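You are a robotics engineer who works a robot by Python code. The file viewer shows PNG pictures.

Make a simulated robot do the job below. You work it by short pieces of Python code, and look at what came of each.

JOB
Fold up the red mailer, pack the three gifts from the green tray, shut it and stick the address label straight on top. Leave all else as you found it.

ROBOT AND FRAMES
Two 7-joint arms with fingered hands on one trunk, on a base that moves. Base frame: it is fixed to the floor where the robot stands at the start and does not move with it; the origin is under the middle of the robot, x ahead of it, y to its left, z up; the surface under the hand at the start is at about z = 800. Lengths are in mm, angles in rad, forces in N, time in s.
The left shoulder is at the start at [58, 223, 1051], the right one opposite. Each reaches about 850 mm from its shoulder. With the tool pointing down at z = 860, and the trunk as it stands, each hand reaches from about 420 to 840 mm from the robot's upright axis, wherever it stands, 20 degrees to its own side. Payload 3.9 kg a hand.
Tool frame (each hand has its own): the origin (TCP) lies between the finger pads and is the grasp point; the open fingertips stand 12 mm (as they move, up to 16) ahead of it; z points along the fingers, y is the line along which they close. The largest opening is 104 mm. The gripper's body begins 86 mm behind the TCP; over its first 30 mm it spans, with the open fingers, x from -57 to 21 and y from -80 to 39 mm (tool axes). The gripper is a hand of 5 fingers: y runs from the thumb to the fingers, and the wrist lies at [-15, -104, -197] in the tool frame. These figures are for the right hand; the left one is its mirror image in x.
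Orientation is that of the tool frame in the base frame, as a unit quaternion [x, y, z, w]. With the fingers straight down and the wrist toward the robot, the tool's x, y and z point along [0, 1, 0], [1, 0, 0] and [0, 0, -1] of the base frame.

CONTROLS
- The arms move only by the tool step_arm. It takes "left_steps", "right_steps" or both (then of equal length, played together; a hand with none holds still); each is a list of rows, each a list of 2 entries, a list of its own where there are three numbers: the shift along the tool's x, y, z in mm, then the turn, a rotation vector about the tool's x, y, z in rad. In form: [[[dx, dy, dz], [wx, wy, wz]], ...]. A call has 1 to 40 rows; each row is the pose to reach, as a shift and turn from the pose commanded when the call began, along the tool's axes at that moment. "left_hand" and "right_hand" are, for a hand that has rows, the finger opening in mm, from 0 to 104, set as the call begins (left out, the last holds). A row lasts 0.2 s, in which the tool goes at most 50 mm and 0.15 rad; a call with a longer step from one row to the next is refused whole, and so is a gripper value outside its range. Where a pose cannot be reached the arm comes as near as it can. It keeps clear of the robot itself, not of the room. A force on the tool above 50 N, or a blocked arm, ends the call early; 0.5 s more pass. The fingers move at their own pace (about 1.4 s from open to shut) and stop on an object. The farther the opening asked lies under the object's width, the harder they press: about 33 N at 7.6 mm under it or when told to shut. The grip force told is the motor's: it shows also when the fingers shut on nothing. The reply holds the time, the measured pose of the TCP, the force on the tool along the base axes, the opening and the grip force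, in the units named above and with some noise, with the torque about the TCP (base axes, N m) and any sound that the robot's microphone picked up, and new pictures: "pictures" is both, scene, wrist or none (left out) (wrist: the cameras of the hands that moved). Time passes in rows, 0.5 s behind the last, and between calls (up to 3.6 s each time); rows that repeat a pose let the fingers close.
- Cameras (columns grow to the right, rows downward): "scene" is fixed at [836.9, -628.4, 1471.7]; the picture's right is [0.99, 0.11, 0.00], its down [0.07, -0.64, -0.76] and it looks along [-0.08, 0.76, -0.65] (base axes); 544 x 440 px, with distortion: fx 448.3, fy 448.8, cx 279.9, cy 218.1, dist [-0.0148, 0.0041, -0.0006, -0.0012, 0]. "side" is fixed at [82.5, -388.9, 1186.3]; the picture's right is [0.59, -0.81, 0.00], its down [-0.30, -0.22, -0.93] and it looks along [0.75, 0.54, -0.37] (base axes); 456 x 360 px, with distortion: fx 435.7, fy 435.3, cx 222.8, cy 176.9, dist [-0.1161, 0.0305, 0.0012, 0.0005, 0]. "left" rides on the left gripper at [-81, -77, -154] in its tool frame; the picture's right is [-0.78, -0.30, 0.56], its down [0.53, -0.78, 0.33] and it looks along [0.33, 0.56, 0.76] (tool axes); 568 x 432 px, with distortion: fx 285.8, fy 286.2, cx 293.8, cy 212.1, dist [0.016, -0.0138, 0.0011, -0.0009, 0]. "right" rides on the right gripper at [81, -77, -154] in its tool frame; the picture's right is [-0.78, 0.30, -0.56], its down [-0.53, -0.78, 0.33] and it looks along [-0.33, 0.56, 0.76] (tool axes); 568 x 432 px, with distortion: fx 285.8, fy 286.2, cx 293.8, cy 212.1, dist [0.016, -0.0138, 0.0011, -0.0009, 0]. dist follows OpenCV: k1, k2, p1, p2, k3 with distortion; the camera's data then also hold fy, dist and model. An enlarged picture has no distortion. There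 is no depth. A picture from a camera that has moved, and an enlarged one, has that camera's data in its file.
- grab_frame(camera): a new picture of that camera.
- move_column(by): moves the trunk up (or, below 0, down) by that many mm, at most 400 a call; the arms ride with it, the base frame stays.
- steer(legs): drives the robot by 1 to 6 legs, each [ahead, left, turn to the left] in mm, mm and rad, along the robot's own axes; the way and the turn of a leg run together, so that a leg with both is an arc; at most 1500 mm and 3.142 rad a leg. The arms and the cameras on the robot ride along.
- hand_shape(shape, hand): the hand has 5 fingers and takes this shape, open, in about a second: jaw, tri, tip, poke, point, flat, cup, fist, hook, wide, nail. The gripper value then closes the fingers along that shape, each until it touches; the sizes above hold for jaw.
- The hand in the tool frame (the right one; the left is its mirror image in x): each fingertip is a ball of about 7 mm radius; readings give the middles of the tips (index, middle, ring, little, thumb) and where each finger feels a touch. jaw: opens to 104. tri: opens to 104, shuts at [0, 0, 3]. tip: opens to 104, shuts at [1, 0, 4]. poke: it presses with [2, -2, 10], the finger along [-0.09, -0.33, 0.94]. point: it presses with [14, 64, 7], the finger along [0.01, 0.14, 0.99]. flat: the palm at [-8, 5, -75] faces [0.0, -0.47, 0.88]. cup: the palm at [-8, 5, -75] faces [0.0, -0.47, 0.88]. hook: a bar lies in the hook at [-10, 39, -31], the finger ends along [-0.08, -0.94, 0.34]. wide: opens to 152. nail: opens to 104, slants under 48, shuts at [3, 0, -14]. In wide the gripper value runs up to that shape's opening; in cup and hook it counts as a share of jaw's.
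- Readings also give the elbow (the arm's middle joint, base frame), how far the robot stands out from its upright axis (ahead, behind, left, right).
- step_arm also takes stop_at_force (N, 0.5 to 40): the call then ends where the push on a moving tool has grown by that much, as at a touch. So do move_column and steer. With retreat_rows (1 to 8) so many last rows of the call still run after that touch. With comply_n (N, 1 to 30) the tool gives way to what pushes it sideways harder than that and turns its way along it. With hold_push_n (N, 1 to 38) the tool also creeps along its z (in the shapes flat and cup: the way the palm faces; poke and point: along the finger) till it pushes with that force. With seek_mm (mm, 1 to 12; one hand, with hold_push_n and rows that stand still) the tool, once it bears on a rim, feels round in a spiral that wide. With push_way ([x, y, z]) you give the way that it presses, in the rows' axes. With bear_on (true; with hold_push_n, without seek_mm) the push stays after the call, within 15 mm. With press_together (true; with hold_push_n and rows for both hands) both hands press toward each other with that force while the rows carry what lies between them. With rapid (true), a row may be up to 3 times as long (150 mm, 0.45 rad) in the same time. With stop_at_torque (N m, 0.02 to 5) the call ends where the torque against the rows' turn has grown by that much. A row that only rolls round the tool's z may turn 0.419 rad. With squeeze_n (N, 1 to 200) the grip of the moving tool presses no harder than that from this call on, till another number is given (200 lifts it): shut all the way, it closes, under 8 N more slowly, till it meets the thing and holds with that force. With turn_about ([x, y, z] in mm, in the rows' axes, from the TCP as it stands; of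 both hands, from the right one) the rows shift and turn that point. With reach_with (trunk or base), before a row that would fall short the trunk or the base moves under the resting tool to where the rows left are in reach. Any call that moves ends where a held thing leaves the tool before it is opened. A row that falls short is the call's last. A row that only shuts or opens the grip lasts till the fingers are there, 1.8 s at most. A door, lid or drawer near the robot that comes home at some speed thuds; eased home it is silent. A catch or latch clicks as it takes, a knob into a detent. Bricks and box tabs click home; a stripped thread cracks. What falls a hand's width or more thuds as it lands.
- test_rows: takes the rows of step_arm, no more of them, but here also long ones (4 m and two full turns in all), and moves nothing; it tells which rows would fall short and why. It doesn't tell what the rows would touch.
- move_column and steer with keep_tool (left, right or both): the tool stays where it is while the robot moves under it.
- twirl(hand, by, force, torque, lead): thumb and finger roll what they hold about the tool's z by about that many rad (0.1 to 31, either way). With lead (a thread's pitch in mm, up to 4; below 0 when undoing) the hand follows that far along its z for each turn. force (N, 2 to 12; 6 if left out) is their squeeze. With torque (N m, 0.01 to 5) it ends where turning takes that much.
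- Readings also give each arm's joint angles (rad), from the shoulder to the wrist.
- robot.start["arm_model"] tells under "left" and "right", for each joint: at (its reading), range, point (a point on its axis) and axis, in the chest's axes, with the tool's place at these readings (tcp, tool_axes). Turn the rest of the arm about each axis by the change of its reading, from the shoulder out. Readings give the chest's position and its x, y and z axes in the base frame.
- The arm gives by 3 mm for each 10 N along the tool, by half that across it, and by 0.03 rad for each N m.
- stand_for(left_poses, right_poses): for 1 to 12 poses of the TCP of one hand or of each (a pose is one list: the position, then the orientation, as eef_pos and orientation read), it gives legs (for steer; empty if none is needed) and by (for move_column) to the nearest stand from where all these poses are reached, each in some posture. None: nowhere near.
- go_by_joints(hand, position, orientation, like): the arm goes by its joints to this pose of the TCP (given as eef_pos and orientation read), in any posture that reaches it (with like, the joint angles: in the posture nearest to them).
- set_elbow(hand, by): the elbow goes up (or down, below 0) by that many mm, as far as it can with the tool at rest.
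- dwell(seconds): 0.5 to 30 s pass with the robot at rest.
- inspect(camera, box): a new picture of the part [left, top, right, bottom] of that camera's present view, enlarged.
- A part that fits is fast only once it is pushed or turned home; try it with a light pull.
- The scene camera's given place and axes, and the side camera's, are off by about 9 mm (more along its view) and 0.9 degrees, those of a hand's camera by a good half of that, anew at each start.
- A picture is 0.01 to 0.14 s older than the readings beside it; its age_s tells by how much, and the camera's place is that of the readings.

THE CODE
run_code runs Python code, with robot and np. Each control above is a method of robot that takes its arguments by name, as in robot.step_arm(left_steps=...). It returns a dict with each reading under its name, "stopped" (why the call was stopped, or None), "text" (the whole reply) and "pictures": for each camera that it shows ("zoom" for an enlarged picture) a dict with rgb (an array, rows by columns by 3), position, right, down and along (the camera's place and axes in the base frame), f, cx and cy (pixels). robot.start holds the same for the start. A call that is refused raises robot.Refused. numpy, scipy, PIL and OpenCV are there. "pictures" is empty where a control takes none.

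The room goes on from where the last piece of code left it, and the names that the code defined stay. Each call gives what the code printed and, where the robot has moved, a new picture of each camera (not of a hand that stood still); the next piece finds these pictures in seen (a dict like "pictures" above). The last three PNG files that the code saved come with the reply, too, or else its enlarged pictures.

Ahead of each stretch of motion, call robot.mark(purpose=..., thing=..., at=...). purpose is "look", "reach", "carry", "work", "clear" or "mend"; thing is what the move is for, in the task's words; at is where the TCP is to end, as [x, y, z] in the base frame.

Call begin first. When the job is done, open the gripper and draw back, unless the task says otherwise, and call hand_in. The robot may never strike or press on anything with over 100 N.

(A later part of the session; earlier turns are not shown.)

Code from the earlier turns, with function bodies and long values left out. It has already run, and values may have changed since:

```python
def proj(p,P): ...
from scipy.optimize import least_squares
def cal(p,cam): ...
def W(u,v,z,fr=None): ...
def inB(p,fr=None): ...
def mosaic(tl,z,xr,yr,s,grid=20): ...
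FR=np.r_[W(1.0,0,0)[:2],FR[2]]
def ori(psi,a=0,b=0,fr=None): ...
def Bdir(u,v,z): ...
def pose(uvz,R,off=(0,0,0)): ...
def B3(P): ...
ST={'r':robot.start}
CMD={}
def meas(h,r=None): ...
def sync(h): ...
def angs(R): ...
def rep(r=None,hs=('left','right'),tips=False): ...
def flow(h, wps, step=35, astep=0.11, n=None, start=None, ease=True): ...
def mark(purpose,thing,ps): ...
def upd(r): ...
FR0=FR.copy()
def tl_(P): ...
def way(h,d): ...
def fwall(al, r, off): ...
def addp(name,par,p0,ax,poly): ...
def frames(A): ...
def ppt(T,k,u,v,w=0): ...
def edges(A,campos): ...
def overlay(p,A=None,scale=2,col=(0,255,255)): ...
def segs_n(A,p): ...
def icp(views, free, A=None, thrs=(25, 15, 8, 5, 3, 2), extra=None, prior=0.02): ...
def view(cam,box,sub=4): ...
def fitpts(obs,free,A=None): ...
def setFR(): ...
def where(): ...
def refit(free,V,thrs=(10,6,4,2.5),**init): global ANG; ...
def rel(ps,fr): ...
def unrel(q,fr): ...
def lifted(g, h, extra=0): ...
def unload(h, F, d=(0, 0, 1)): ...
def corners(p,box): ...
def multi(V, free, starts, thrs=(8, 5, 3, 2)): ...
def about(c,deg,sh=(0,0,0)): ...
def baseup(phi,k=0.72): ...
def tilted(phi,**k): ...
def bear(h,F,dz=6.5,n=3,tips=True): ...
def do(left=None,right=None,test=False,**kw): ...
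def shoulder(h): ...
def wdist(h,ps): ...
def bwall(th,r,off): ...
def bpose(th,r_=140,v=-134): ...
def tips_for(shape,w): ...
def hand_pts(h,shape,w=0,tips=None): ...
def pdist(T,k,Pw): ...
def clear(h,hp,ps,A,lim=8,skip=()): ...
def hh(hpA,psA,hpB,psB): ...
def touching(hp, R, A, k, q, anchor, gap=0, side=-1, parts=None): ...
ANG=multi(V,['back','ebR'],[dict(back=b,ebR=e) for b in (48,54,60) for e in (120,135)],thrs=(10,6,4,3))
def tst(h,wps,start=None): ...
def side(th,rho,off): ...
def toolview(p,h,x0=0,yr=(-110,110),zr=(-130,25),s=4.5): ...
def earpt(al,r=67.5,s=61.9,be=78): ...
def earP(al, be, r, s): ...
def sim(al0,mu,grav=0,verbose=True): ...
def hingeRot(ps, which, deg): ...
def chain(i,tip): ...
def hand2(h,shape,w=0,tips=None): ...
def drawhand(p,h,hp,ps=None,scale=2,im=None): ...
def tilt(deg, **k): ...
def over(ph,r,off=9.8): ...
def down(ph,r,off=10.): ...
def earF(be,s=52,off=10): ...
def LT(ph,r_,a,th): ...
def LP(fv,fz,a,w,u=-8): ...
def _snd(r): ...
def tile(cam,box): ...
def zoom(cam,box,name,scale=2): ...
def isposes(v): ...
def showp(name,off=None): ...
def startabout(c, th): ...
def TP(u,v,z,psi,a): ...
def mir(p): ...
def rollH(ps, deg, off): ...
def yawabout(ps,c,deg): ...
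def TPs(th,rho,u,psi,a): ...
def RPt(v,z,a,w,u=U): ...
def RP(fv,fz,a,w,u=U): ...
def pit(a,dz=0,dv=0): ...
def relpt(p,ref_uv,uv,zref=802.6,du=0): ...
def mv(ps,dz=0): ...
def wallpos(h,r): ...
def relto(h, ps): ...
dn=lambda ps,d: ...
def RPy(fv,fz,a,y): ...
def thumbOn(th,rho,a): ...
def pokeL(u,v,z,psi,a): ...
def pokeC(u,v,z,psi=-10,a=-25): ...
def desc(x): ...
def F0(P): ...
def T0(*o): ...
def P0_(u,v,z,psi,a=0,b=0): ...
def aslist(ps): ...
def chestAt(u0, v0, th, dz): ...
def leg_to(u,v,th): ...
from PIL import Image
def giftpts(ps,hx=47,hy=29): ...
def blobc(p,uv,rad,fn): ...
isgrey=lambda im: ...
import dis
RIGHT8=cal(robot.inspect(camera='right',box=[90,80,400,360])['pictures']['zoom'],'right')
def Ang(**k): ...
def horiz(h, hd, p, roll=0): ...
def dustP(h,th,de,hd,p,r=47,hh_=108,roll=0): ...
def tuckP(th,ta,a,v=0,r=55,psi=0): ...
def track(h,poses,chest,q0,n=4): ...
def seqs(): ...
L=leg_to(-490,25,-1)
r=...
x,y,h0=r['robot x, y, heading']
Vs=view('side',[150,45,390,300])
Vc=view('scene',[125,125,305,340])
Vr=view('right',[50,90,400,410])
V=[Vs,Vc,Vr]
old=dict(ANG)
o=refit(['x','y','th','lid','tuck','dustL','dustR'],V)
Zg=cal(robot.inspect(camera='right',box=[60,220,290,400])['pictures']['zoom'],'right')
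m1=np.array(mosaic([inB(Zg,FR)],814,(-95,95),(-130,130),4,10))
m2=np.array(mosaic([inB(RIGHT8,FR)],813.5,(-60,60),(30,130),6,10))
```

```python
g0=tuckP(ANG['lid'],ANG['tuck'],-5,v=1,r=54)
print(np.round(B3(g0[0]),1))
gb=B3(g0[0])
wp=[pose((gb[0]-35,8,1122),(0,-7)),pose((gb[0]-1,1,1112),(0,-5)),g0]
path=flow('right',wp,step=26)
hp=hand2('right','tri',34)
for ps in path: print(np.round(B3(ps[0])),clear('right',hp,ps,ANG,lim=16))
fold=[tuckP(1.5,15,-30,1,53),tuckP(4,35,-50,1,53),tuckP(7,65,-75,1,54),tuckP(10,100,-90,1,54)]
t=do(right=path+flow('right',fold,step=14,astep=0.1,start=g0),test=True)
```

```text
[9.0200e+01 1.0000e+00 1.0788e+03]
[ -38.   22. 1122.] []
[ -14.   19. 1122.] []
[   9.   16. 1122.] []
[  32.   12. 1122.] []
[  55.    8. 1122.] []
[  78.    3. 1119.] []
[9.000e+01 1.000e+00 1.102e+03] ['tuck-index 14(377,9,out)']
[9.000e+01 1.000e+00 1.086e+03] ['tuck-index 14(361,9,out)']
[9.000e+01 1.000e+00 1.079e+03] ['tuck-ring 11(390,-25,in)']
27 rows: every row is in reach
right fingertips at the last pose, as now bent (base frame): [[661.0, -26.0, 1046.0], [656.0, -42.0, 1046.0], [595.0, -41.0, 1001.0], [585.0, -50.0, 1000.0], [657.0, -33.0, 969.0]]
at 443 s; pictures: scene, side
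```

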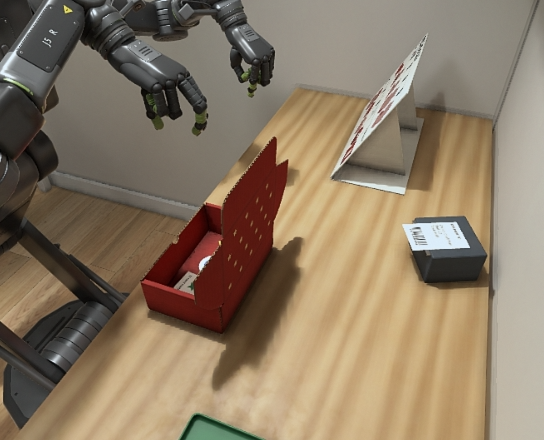

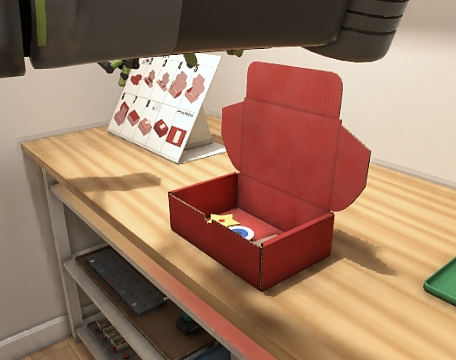

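```python
mark('reach','tuck flap of the lid',g0)
r=do(right=path,right_hand=26,quiet=True)
rep(hs=('right',),tips=True)
zoom('scene',[200,80,330,220],'a.png')
```

```text
r t 445.4 tcp [9.0400e+01 9.0000e-01 1.0799e+03] ang [ 0.2 -4.7  0. ] F [ 0.   0.7 -0.2] w 25.6 g 0.1 q [1.57, 0.25, -1.33, 1.49, 0.84, -1.53, 1.18]
   tips [[110.9, 9.0, 1076.7], [110.4, -8.5, 1077.7], [78.9, -24.4, 1134.2], [77.6, -35.7, 1141.1], [70.2, 0.7, 1075.7]]
   > right joints allow a turn about the tool's z of: [1.571, -2.094]
at 445 s; pictures: scene, right, side, a.png
```

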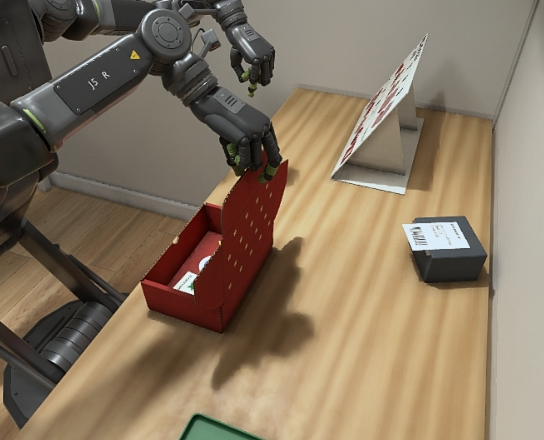

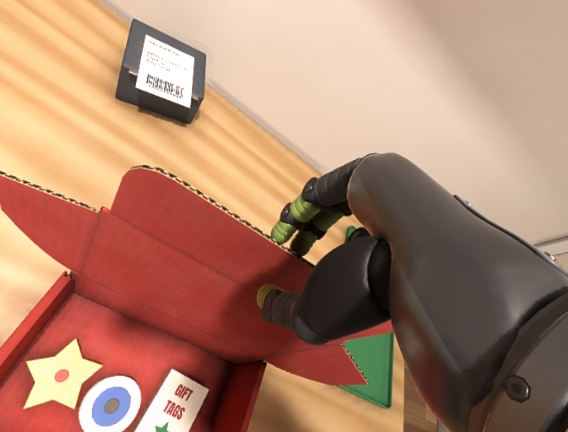

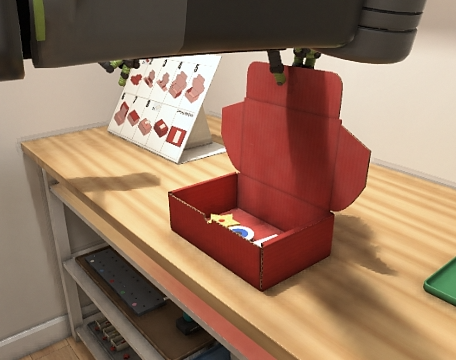

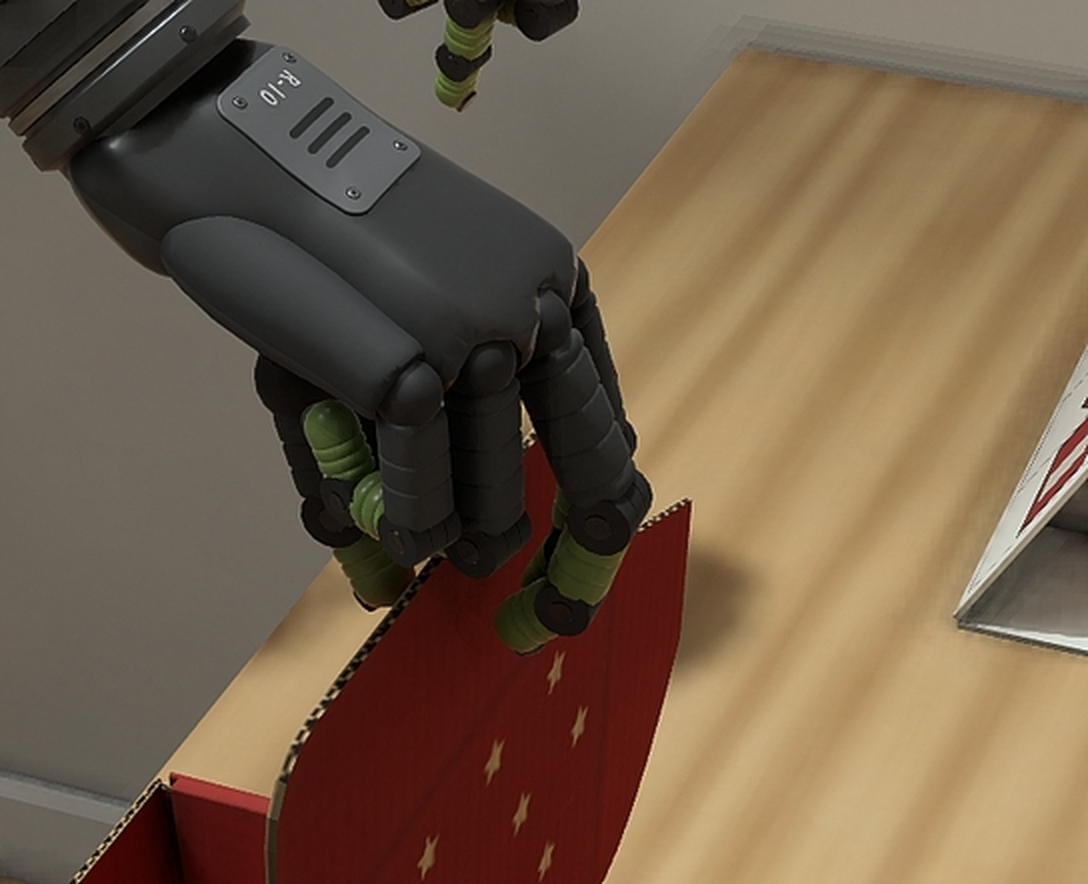

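```python
r=do(right=[g0]*3,right_hand=0,squeeze_n=16,quiet=True)
rep(hs=('right',),tips=True)
```

```text
r t 447.4 tcp [ 9.1100e+01 -2.0000e-01  1.0793e+03] ang [ 0.2 -4.7  0. ] F [0.3 0.3 0.3] w 0.1 g 16.3 q [1.56, 0.25, -1.34, 1.49, 0.84, -1.53, 1.18]
   tips [[97.4, 8.4, 1076.1], [96.1, -8.6, 1075.1], [79.2, -24.6, 1140.9], [78.4, -35.4, 1146.7], [84.4, -0.5, 1075.5]]
   > left_mean force: [0.0, 0.01, 0.19]
   > right_mean force: [-0.1, 0.06, -0.1]
   > right_touch: [[9.1, 0.4, 2.6], [-7.7, 1.4, 4.1], -, -, [-0.5, -2.1, 2.3]]
   > right joints allow a turn about the tool's z of: [1.571, -2.094]
at 447 s; pictures: scene, right, side
```

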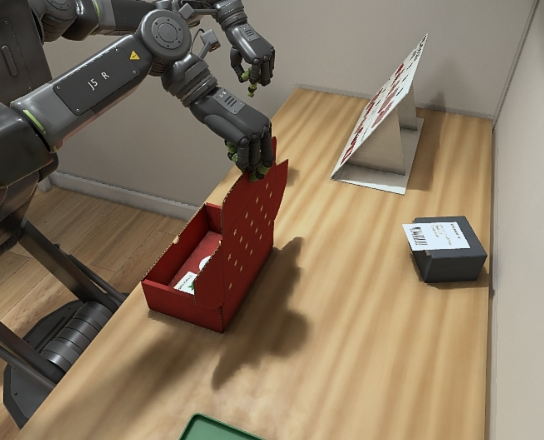

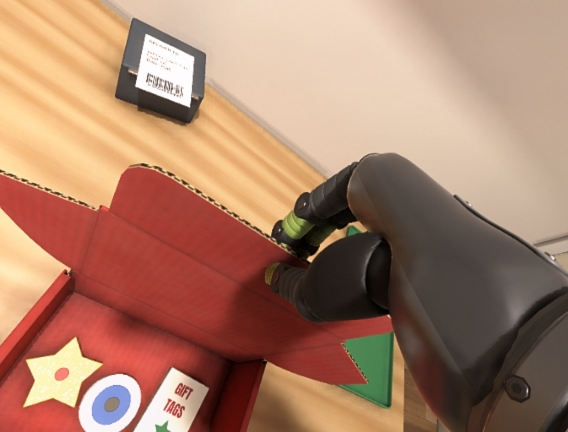

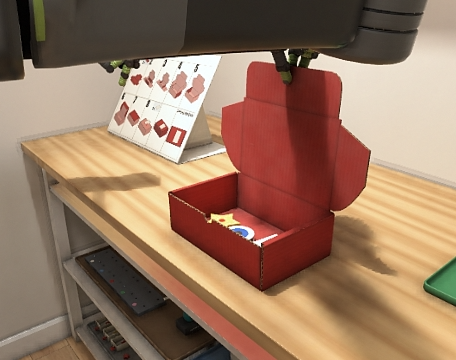

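```python
PV=np.array([0,-0.5,3.0])
def tuckQ(th,ta,a,r=51.3,v=0.5):
    P,R=tuckP(th,ta,a,v,r); return (P-R.apply(PV),R)
wps=[tuckQ(0,4,-10,49.3),tuckQ(1.5,16,-28,48.8),tuckQ(4,36,-48,49.3)]
path=flow('right',wps,step=8,astep=0.09)
for ps in path: print(np.round(B3(ps[0]),1),angs(ps[1]))
mark('work','tuck flap of the lid',tuckQ(10,100,-90))
r=do(right=path,quiet=True)
rep(hs=('right',),tips=True)
V=[view('side',[150,45,390,300]),view('scene',[125,125,305,340])]
old=dict(ANG)
A=dict(ANG); A.update(lid=4,tuck=36)
for v,n in zip(V,'ab'): Image.fromarray(overlay(v[0],A)).save(n+'.png')
```

```text
[8.6800e+01 7.0000e-01 1.0781e+03] [-0.  -7.3  0. ]
[8.120e+01 5.000e-01 1.077e+03] [  0.  -11.8   0. ]
[7.7000e+01 5.0000e-01 1.0765e+03] [  0.  -16.3  -0. ]
[7.330e+01 5.000e-01 1.076e+03] [ -0.  -20.8   0. ]
[6.9500e+01 5.0000e-01 1.0755e+03] [ -0.  -25.4   0. ]
[6.4900e+01 5.0000e-01 1.0747e+03] [ -0.  -29.9   0. ]
[5.9800e+01 5.0000e-01 1.0732e+03] [ -0.  -34.4   0. ]
[5.4300e+01 5.0000e-01 1.0713e+03] [  0.  -38.9  -0. ]
[4.840e+01 5.000e-01 1.069e+03] [  0.  -43.5   0. ]
[4.4100e+01 5.0000e-01 1.0672e+03] [ -0.  -46.6   0. ]
[4.2200e+01 5.0000e-01 1.0664e+03] [  0. -48.  -0.]
r t 450.1 tcp [  40.4    2.5 1071.7] ang [ -0.1 -47.9   0.5] F [-0.8  1.1  5.8] w 0.4 g 16.0 q [1.44, 0.34, -1.68, 2.02, -0.1, -1.7, 1.67]
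   tips [[48.0, 11.3, 1075.0], [48.9, -11.2, 1073.5], [-11.6, -23.1, 1111.4], [-15.3, -35.2, 1114.0], [37.5, 2.8, 1066.4]]
   > right_touch: [[11.3, 10.4, -14.3], [-13.2, 3.2, 2.8], -, -, [0.1, -1.7, 3.4]]
   > right joints allow a turn about the tool's z of: [0.524, -1.745]
at 450 s; pictures: scene, right, side, a.png, b.png
```

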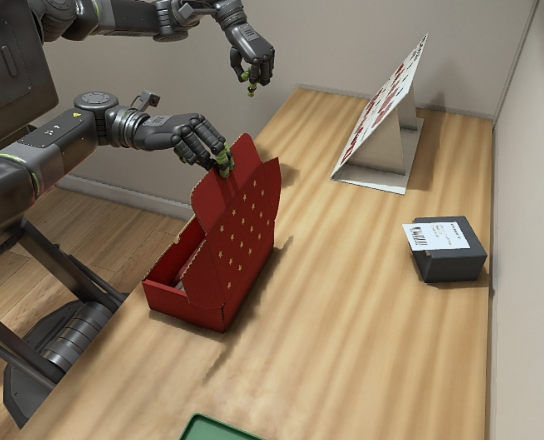

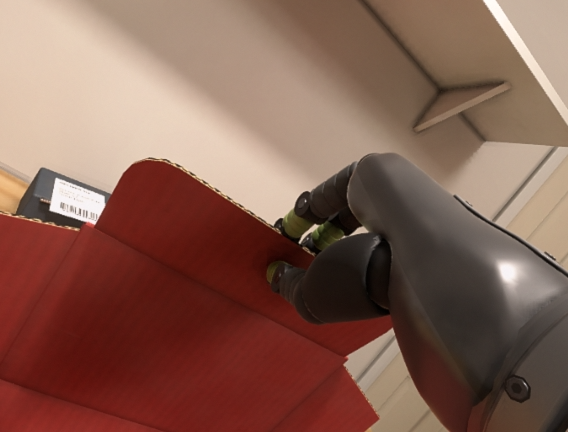

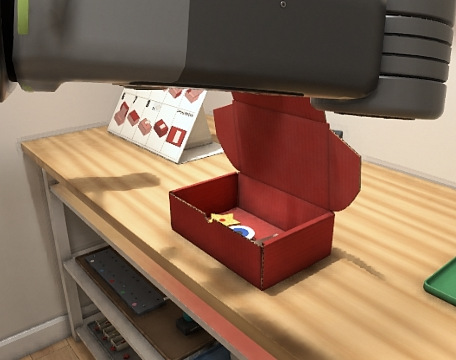

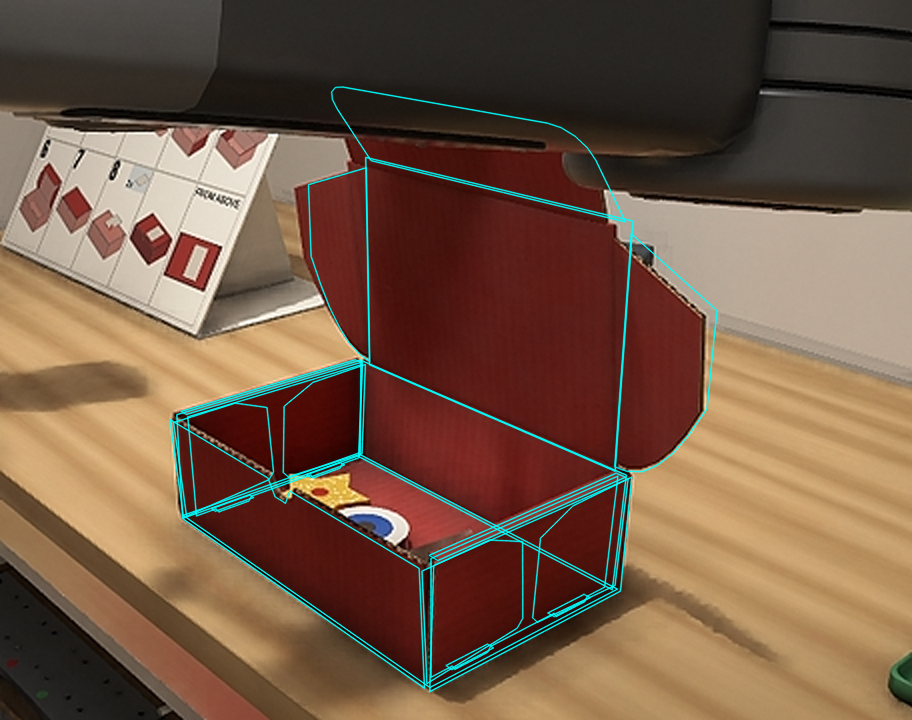

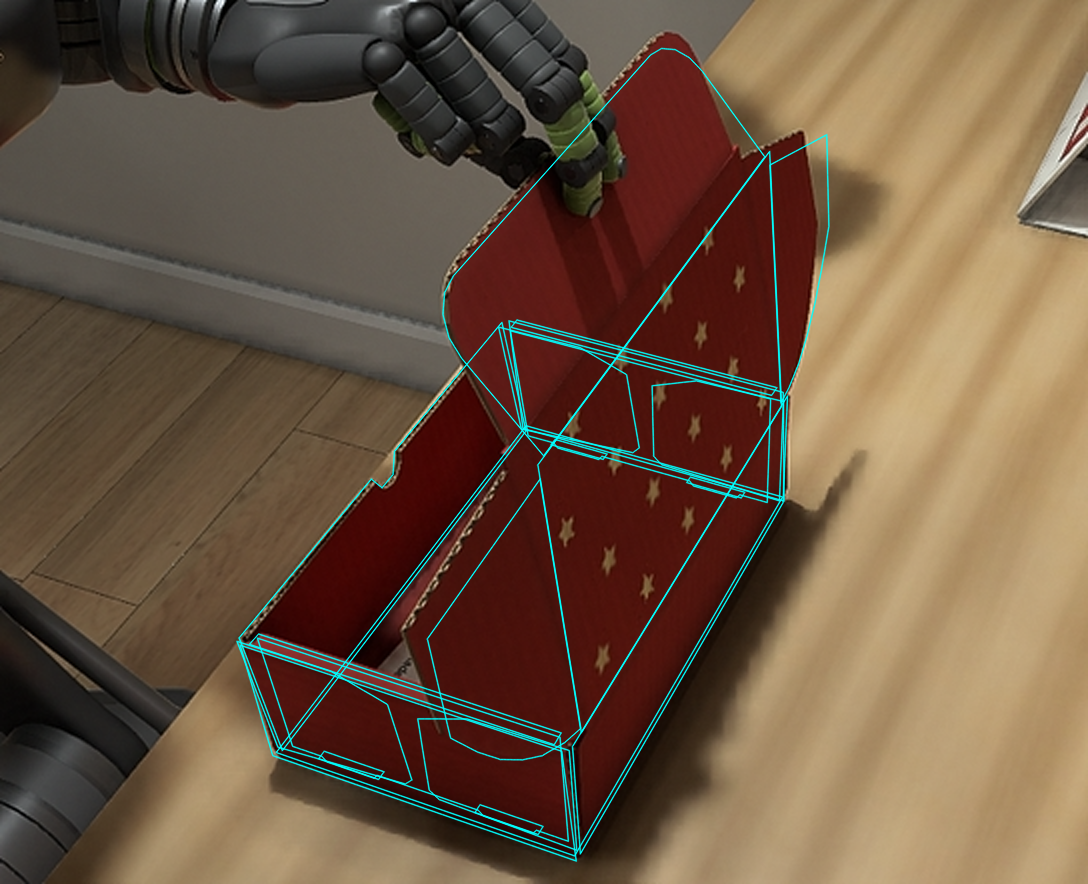

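```python
V=V[:2]+[view('right',[0,140,400,432])]
refit(['x','y','th','lid','tuck'],V,lid=10,tuck=12)
P,R=meas('right'); print(np.round(B3(P+R.apply(PV)),1), np.round(B3(CMD['right'][0]+CMD['right'][1].apply(PV)),1))
T=frames(ANG); print(np.round(B3(ppt(T,'tuck',300.3+51.3,0)),1))
for v,n in zip(V[1:],'ab'): Image.fromarray(overlay(v[0])).save(n+'.png')
print(ST['r']['right_moment'],ST['r']['chest position'])
```

```text
fit: {'x': 645.3, 'y': -28.8, 'th': -14.2, 'lid': 9.3, 'tuck': 60.5} pts [63, 45, 137] rms 1.08
blank in start frame [-7.8 28.5] turn 0.8
[  44.7   -1.3 1069.3] [  46.4   -3.4 1064. ]
[  13.2   -0.  1043.5]
[0.09, 0.15, 0.09] [154.8, 101.5, 1204.2]
at 450 s; pictures: a.png, b.png
```

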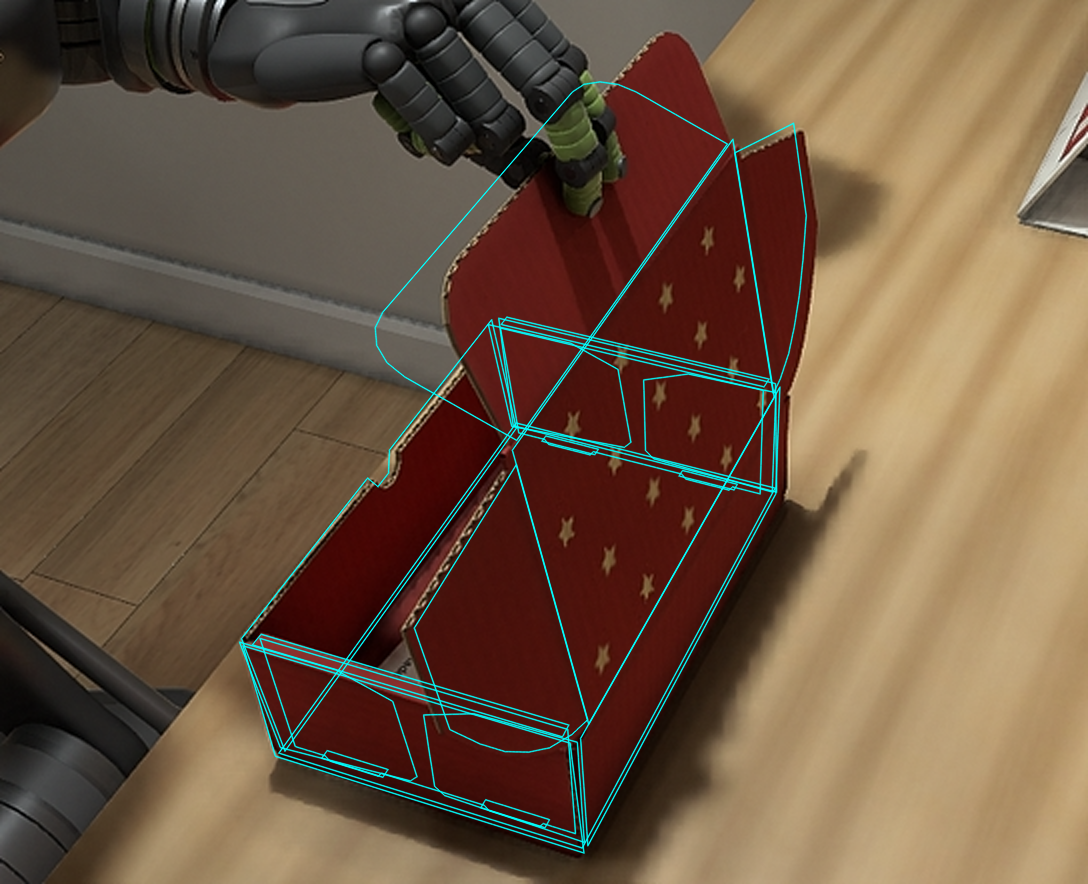

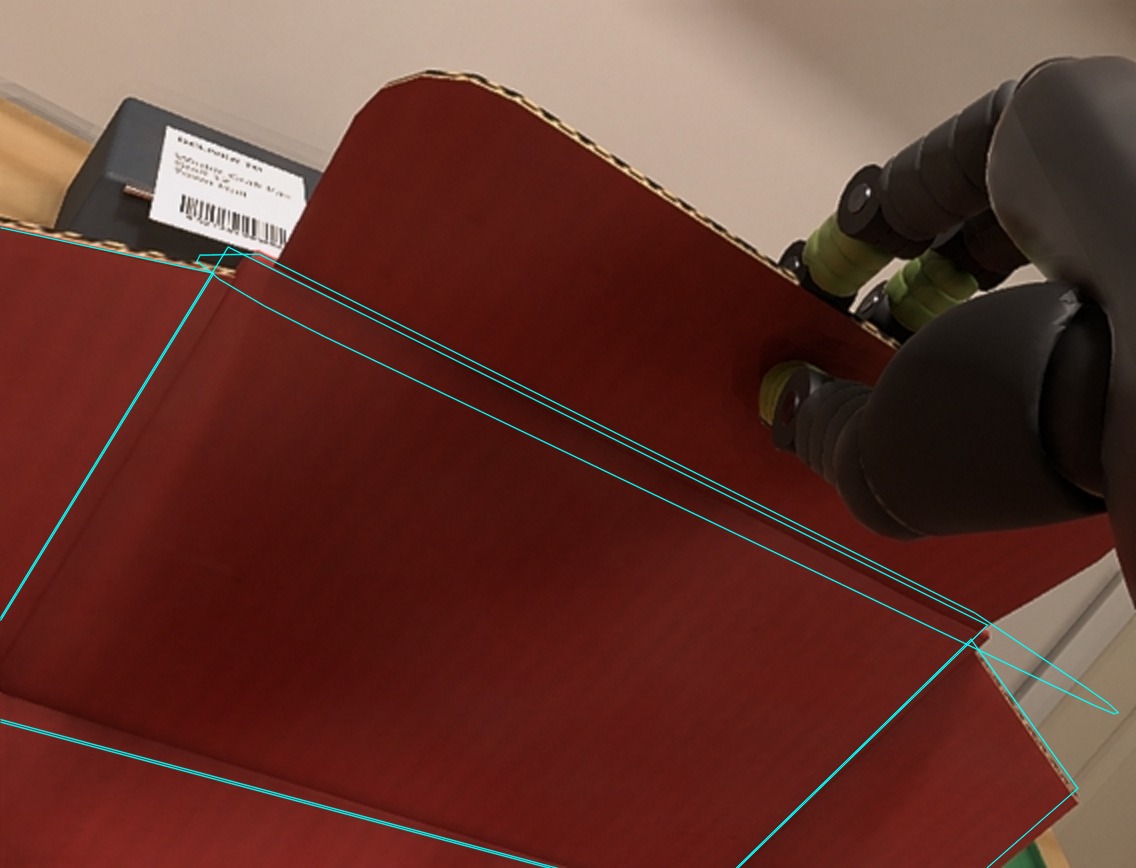

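```python
ANG.update(old); setFR()
def pfit(obs,free,**init):
    A=dict(ANG); A.update(init)
    def res(x):
        B=dict(A); B.update(zip(free,x)); T=frames(B)
        return np.concatenate([np.array(proj(p,ppt(T,k,u,v))).ravel()[:2]*2-np.array(uv) for p,uv,k,u,v in obs])
    o=least_squares(res,[A[k] for k in free]); A.update(zip(free,o.x))
    print({k:round(A[k],1) for k in free}, np.round(o.fun,1)); return A
ps_,pr_=V[1][0],V[2][0]
A=pfit([(ps_,(736,148),'lid',301,110),(ps_,(505,457),'lid',301,-110),(ps_,(803,131),'dustL',270.7,176),(ps_,(668,32),'tuck',365.5,95),(ps_,(447,278),'tuck',367.6,-91.4),(pr_,(420,74),'tuck',367.6,91.4)],['lid','tuck'],lid=10,tuck=12)
for v,n in zip(V[1:],'ab'): Image.fromarray(overlay(v[0],A)).save(n+'.png')
T=frames(A); print(np.round(B3(ppt(T,'tuck',300.3+51.3,0)),1), np.round(B3(P+R.apply(PV)),1))
```

```text
{'lid': np.float64(8.5), 'tuck': np.float64(23.3)} [  5.9  -2.    0.4  -0.3   2.3  -0.7 -11.5   6.1 -15.9   2.5  44.3  20.5]
[  37.4   -0.  1068.9] [  42.3    2.5 1069.3]
at 450 s; pictures: a.png, b.png
```

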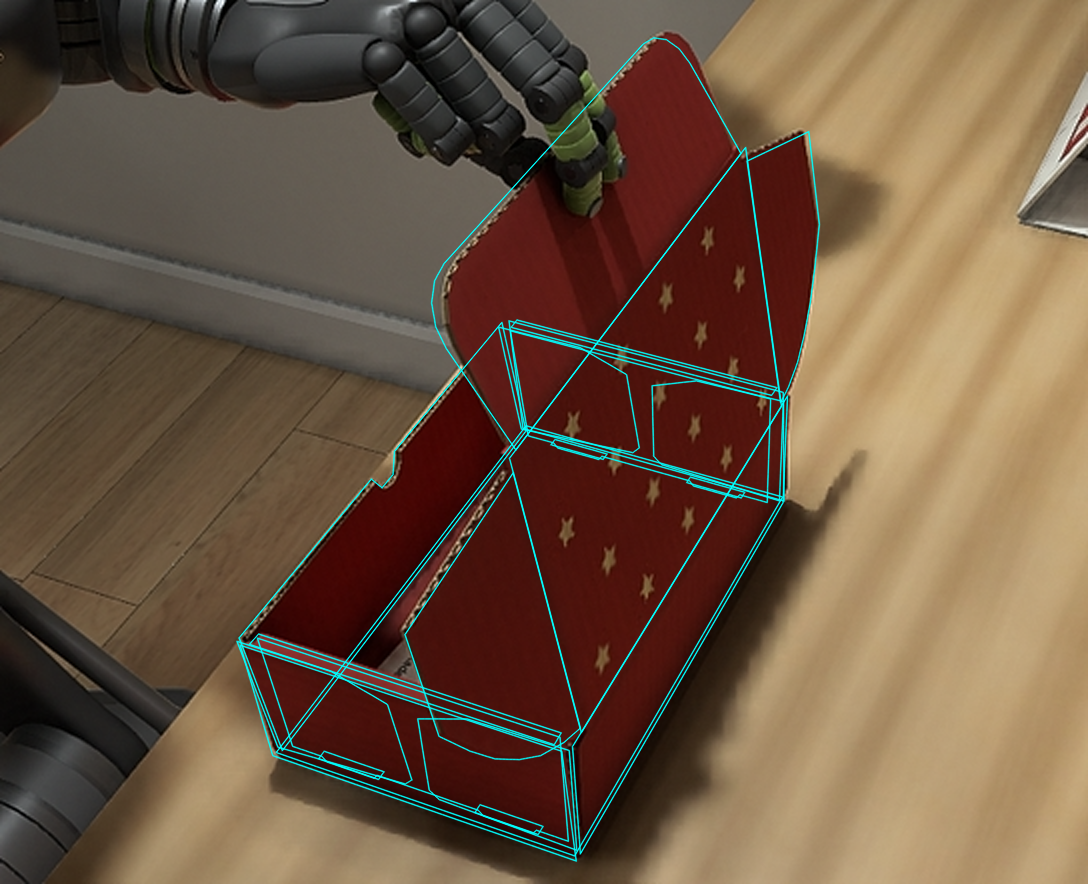

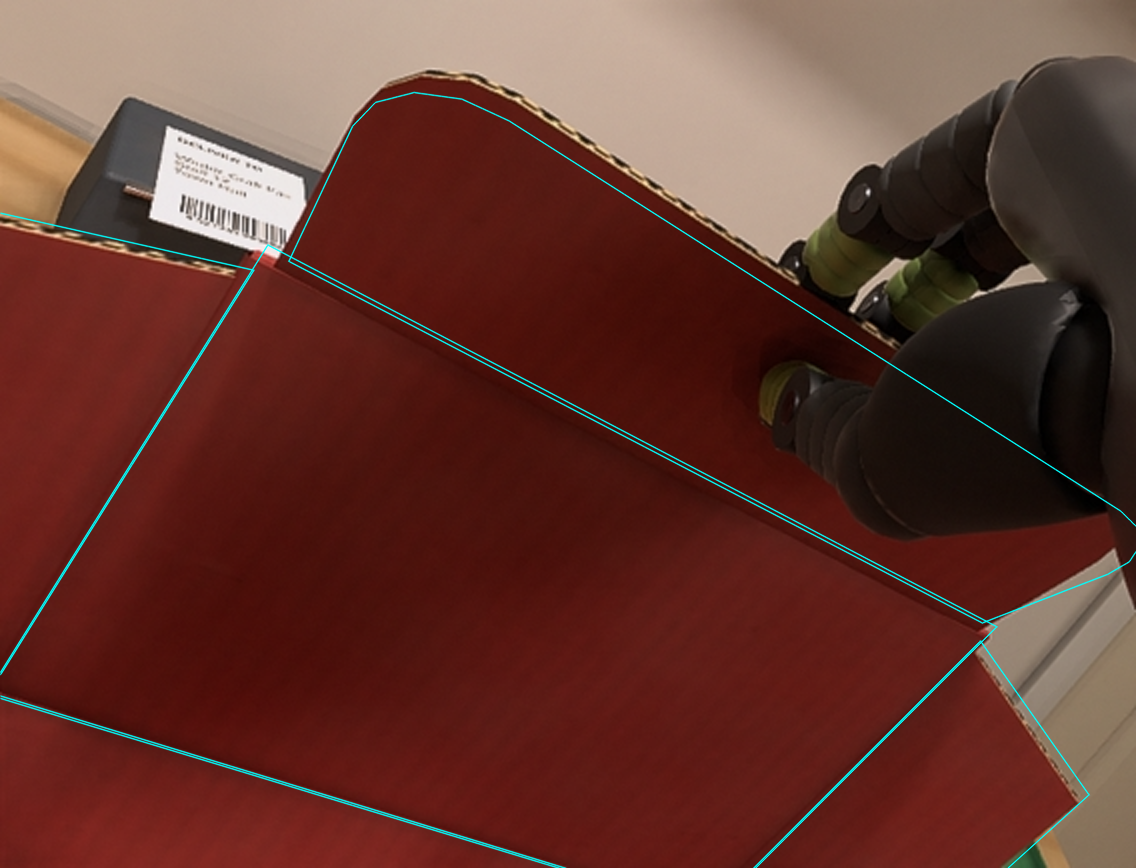

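```python
wps=[tuckQ(5,50,-58,48.5),tuckQ(6,68,-74,48.5)]
path=flow('right',wps,step=7,astep=0.08)
r=do(right=path,quiet=True)
rep(hs=('right',),tips=True); print(np.round(B3(CMD['right'][0]),1))
V=[view('scene',[125,125,305,340])]
Image.fromarray(overlay(V[0][0],Ang(lid=6,tuck=68))).save('a.png')
```

```text
r t 452.2 tcp [  17.8    2.2 1046.5] ang [ -1.  -74.2   1.5] F [-0.8 -0.1  7.3] w 0.3 g 16.0 q [1.24, 0.29, -1.9, 1.9, -0.79, -1.82, 1.78]
   tips [[23.5, 10.9, 1052.1], [24.7, -7.8, 1052.8], [-46.4, -23.6, 1059.0], [-50.8, -35.7, 1059.6], [18.4, 2.2, 1040.9]]
   > right_touch: [[7.7, 2.4, 4.1], [-10.4, 2.7, 4.0], -, -, [0.2, -0.2, 3.3]]
   > right joints allow a turn about the tool's z of: [1.745, -2.967]
[2.0300e+01 5.0000e-01 1.0412e+03]
at 452 s; pictures: scene, right, side, a.png
```

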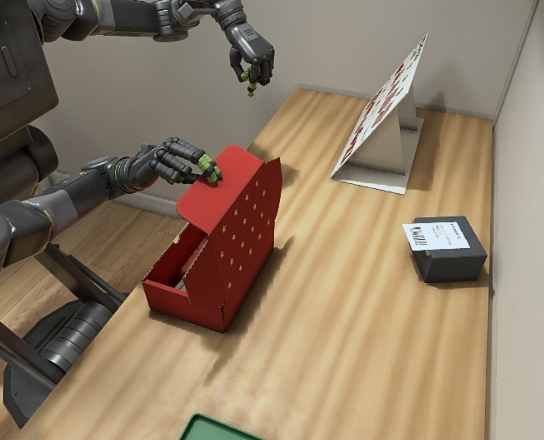

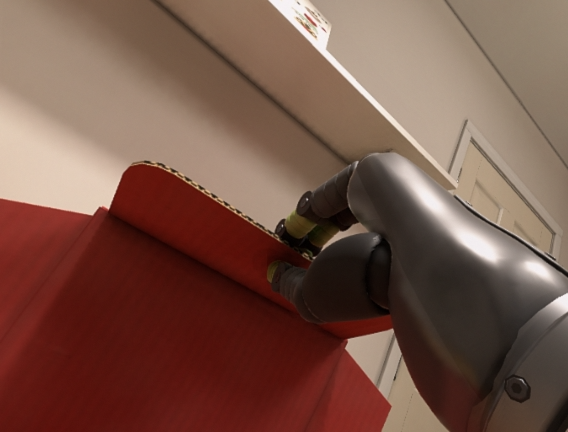

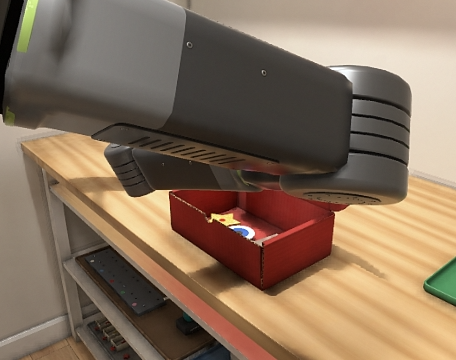

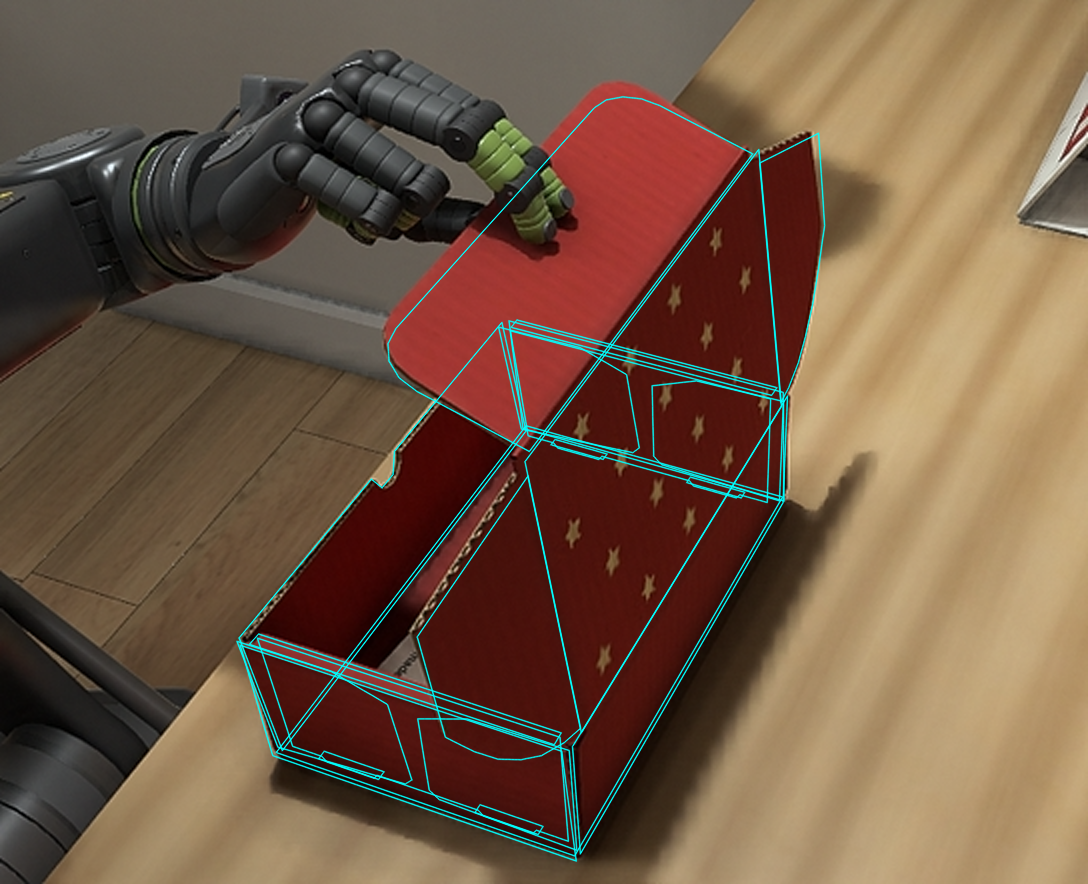

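```python
wps=[tuckQ(6.5,88,-84,48.5),tuckQ(7,108,-90,48.5)]
path=flow('right',wps,step=8,astep=0.08)
print([np.round(B3(p[0])).tolist() for p in path], np.round(B3(path[-1][0]+path[-1][1].apply([-15,-104,-197]))))
print(clear('right',hand2('right','tri',3),path[-1],Ang(lid=7,tuck=106),lim=25))
r=do(right=path,quiet=True)
rep(hs=('right',),tips=True); print(np.round(B3(CMD['right'][0]),1), np.round(B3(np.array(r['right_elbow']))))
V=[view('scene',[125,125,305,340])]
Image.fromarray(overlay(V[0][0],Ang(lid=7,tuck=103))).save('a.png')
```

```text
[[19.0, 1.0, 1038.0], [17.0, 1.0, 1032.0], [16.0, 1.0, 1026.0], [17.0, 1.0, 1019.0], [17.0, 1.0, 1013.0], [18.0, 1.0, 1008.0], [19.0, 1.0, 1006.0]] [-178.  -14.  902.]
['tuck-thumb -3(370,2,in)']
r t 454.0 tcp [1.6400e+01 1.0000e+00 1.0115e+03] ang [-147.5  -89.3  147.7] F [-0.4  0.3  7.5] w 0.0 g 16.0 q [1.0, 0.26, -1.85, 1.6, -1.25, -1.77, 1.88]
   tips [[19.5, 9.8, 1016.8], [20.9, -8.7, 1016.8], [-48.8, -24.5, 1005.3], [-53.3, -36.6, 1004.6], [19.2, 1.4, 1003.8]]
   > right_touch: [[9.6, 0.4, 4.3], [-8.8, 1.9, 6.7], -, -, [-0.2, -2.9, 1.3]]
   > right joints allow a turn about the tool's z of: [1.745, -3.142]
[1.8800e+01 5.0000e-01 1.0063e+03] [-200. -295. 1021.]
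at 454 s; pictures: scene, right, side, a.png
```

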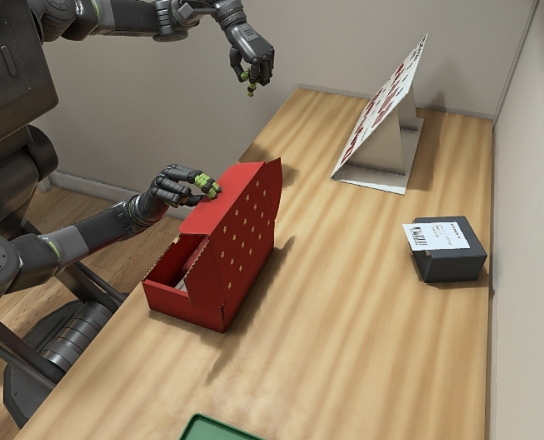

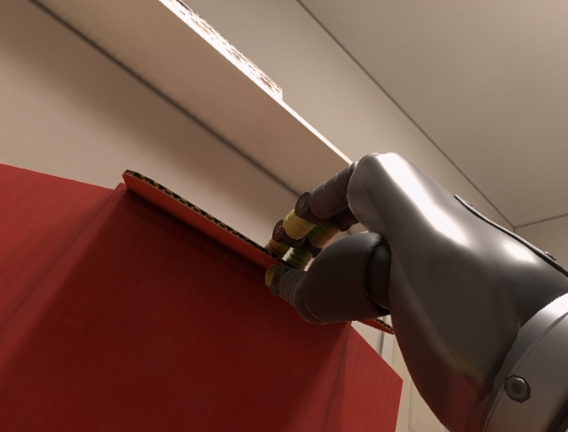

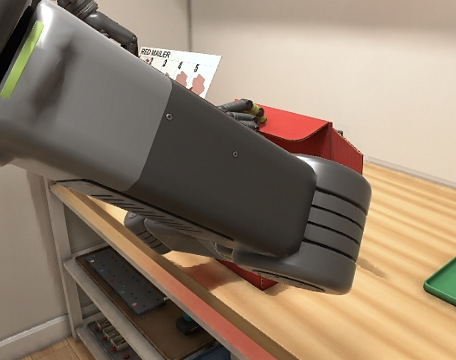

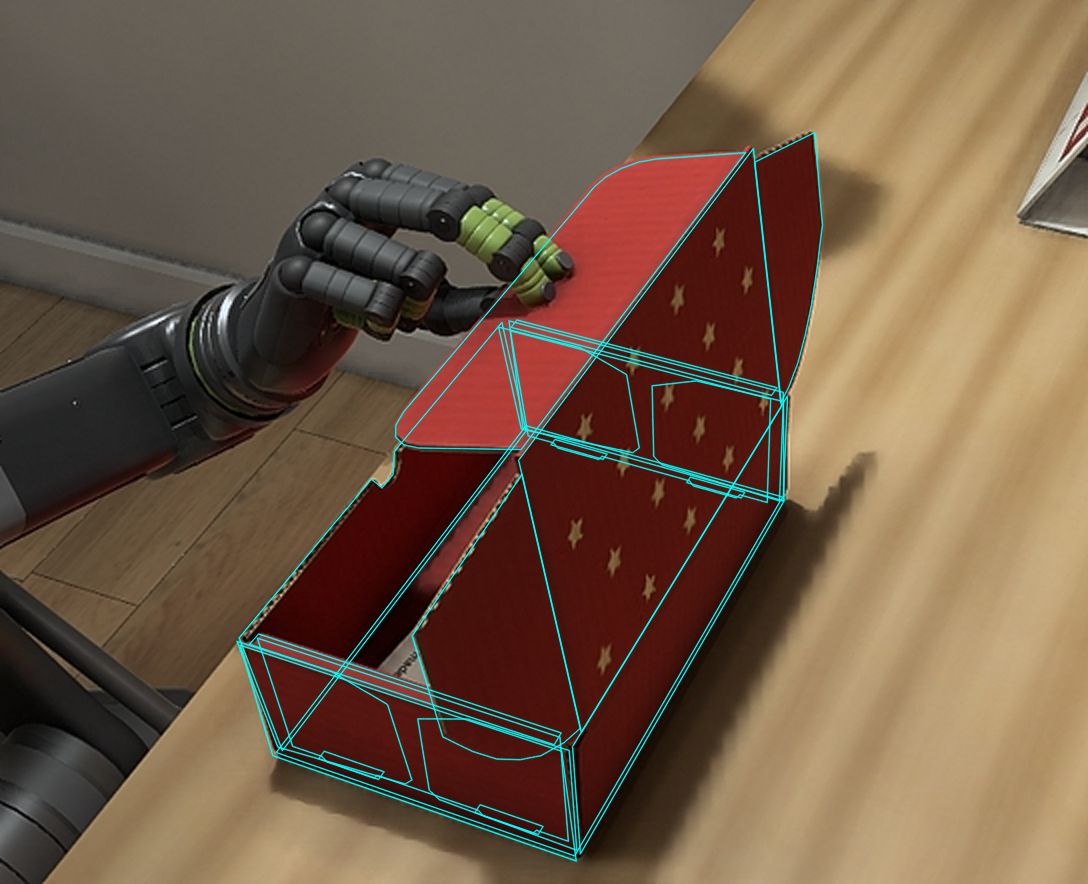

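```python
e1=tuckQ(5,76,-78,50)
e2=(e1[0]+Bdir(-38,-6,6),ori(3,-70))
path=flow('right',[tuckQ(6,92,-85,49),e1,e2],step=12,astep=0.08)
print(len(path))
mark('clear','tuck flap of the lid',e2)
r=do(right=path,right_hand=44,quiet=True)
rep(hs=('right',),tips=True)
V=[view('scene',[125,125,305,340])]
Image.fromarray(overlay(V[0][0],Ang(lid=3,tuck=54))).save('a.png')
```

```text
9
r t 456.2 tcp [ -18.6   -5.  1042.8] ang [  2.5 -70.2   0.3] F [-0.4  0.4  0.1] w 45.1 g 0.0 q [0.98, 0.39, -1.66, 2.06, -0.95, -1.66, 1.55]
   tips [[-5.3, 4.6, 1068.8], [-4.6, -14.1, 1068.5], [-72.1, -32.2, 1055.0], [-77.8, -43.7, 1056.7], [-25.2, -5.6, 1013.4]]
   > right joints allow a turn about the tool's z of: [1.571, -2.793]
at 456 s; pictures: scene, right, side, a.png
```

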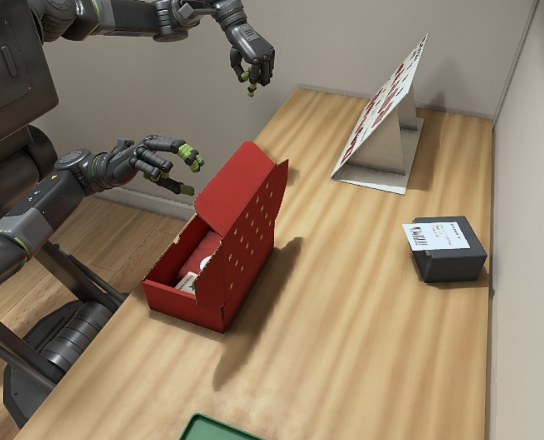

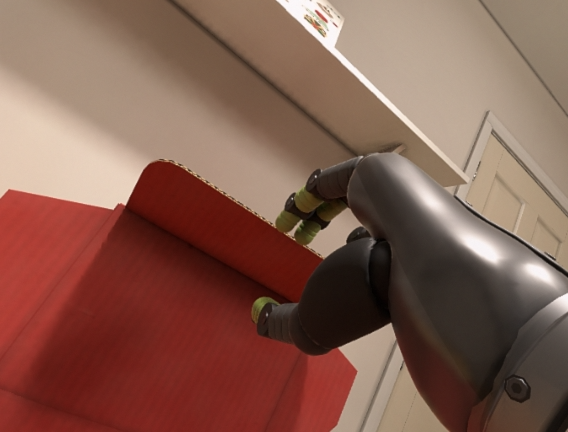

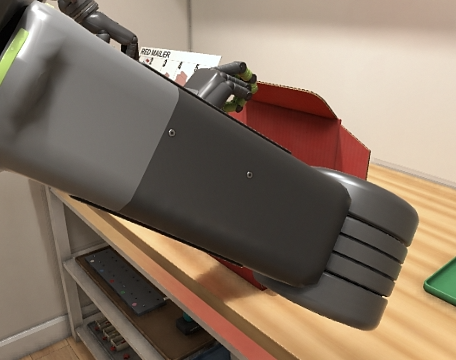

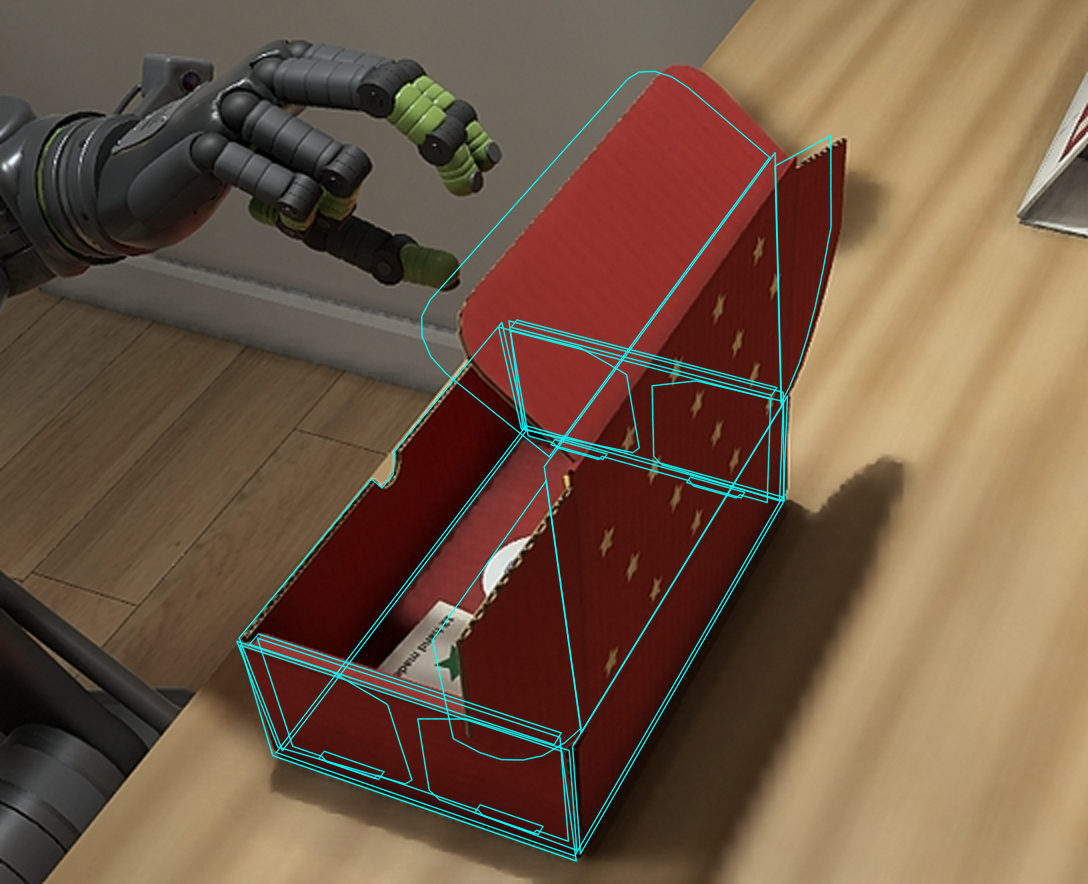

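```python
V=[view('scene',[125,125,305,340]),view('left',[330,0,568,200])]
old=dict(ANG)
refit(['lid','tuck','dustL','dustR'],V[:1],thrs=(5,3,2),lid=-0.8,tuck=49)
Image.fromarray(overlay(V[0][0])).save('a.png'); Image.fromarray(overlay(V[1][0])).save('b.png')
def dustQ(h,th,de,hd,p,r=46,hh_=106,inw=0,down=0):
    P,R=dustP(h,th,de,hd,p,r,hh_); s=1 if h=='right' else -1
    return (P+Bdir(0,s*inw,-down)-R.apply(PV),R)
def pre(h,d):
    de=ANG['dustR' if h=='right' else 'dustL']; return dustQ(h,ANG['lid'],de,66 if h=='right' else 72,38,r=46+d)
wpR=[pose((-45,-80,1035),(22,-62)),(W(-8,-185,1005),horiz('right',55,36)),pre('right',48),pre('right',0)]
wpL=[(W(10,270,1020),horiz('left',55,55)),pre('left',48),pre('left',0)]
pR=flow('right',wpR,step=30,astep=0.125); pL=flow('left',wpL,n=len(pR)); print(len(pR))
for h,pp in (('right',pR),('left',pL)):
    hp=hand2(h,'tri',44)
    for ps in pp: print(h[0],np.round(B3(ps[0])),clear(h,hp,ps,ANG,lim=16),round(wdist(h,ps)))
```

```text
fit: {'lid': -0.9, 'tuck': 48.8, 'dustL': -1.2, 'dustR': 13.5} pts [177] rms 0.69
blank in start frame [-5.4 26. ] turn -1.0
20
r [ -24.  -19. 1041.] [] 342
r [ -35.  -46. 1039.] [] 310
r [ -43.  -70. 1036.] [] 289
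r [ -45.  -87. 1034.] [] 281
r [ -44. -100. 1032.] [] 275
r [ -43. -112. 1030.] [] 270
r [ -42. -123. 1027.] [] 266
r [ -39. -133. 1025.] [] 264
r [ -37. -142. 1023.] [] 263
r [ -33. -150. 1021.] [] 264
r [ -29. -158. 1018.] [] 267
r [ -24. -165. 1015.] [] 272
r [ -19. -172. 1012.] [] 280
r [ -12. -180. 1008.] [] 289
r [   0. -189. 1002.] [] 310
r [  27. -197.  994.] [] 345
r [  55. -203.  986.] [] 382
r [  71. -186.  985.] ['dustR-thumb 16(256,-179,in)'] 399
r [  73. -166.  984.] [] 398
r [  74. -157.  984.] [] 398
l [ -58.  326. 1046.] [] 360
l [ -57.  325. 1046.] [] 357
l [ -54.  323. 1045.] [] 354
l [ -51.  320. 1044.] [] 351
l [ -47.  317. 1042.] [] 349
l [ -41.  312. 1040.] [] 346
l [ -36.  308. 1038.] [] 344
l [ -29.  302. 1035.] [] 343
l [ -22.  296. 1033.] [] 341
l [ -14.  290. 1030.] [] 341
l [  -6.  283. 1026.] [] 341
l [   3.  276. 1023.] [] 342
l [  12.  268. 1019.] [] 346
l [  30.  259. 1011.] [] 366
l [  52.  246. 1000.] [] 393
l [ 73. 231. 990.] [] 419
l [ 85. 213. 984.] [] 437
l [ 86. 187. 984.] [] 436
l [ 86. 167. 984.] [] 432
l [ 86. 158. 984.] [] 430
at 456 s; pictures: a.png, b.png
```

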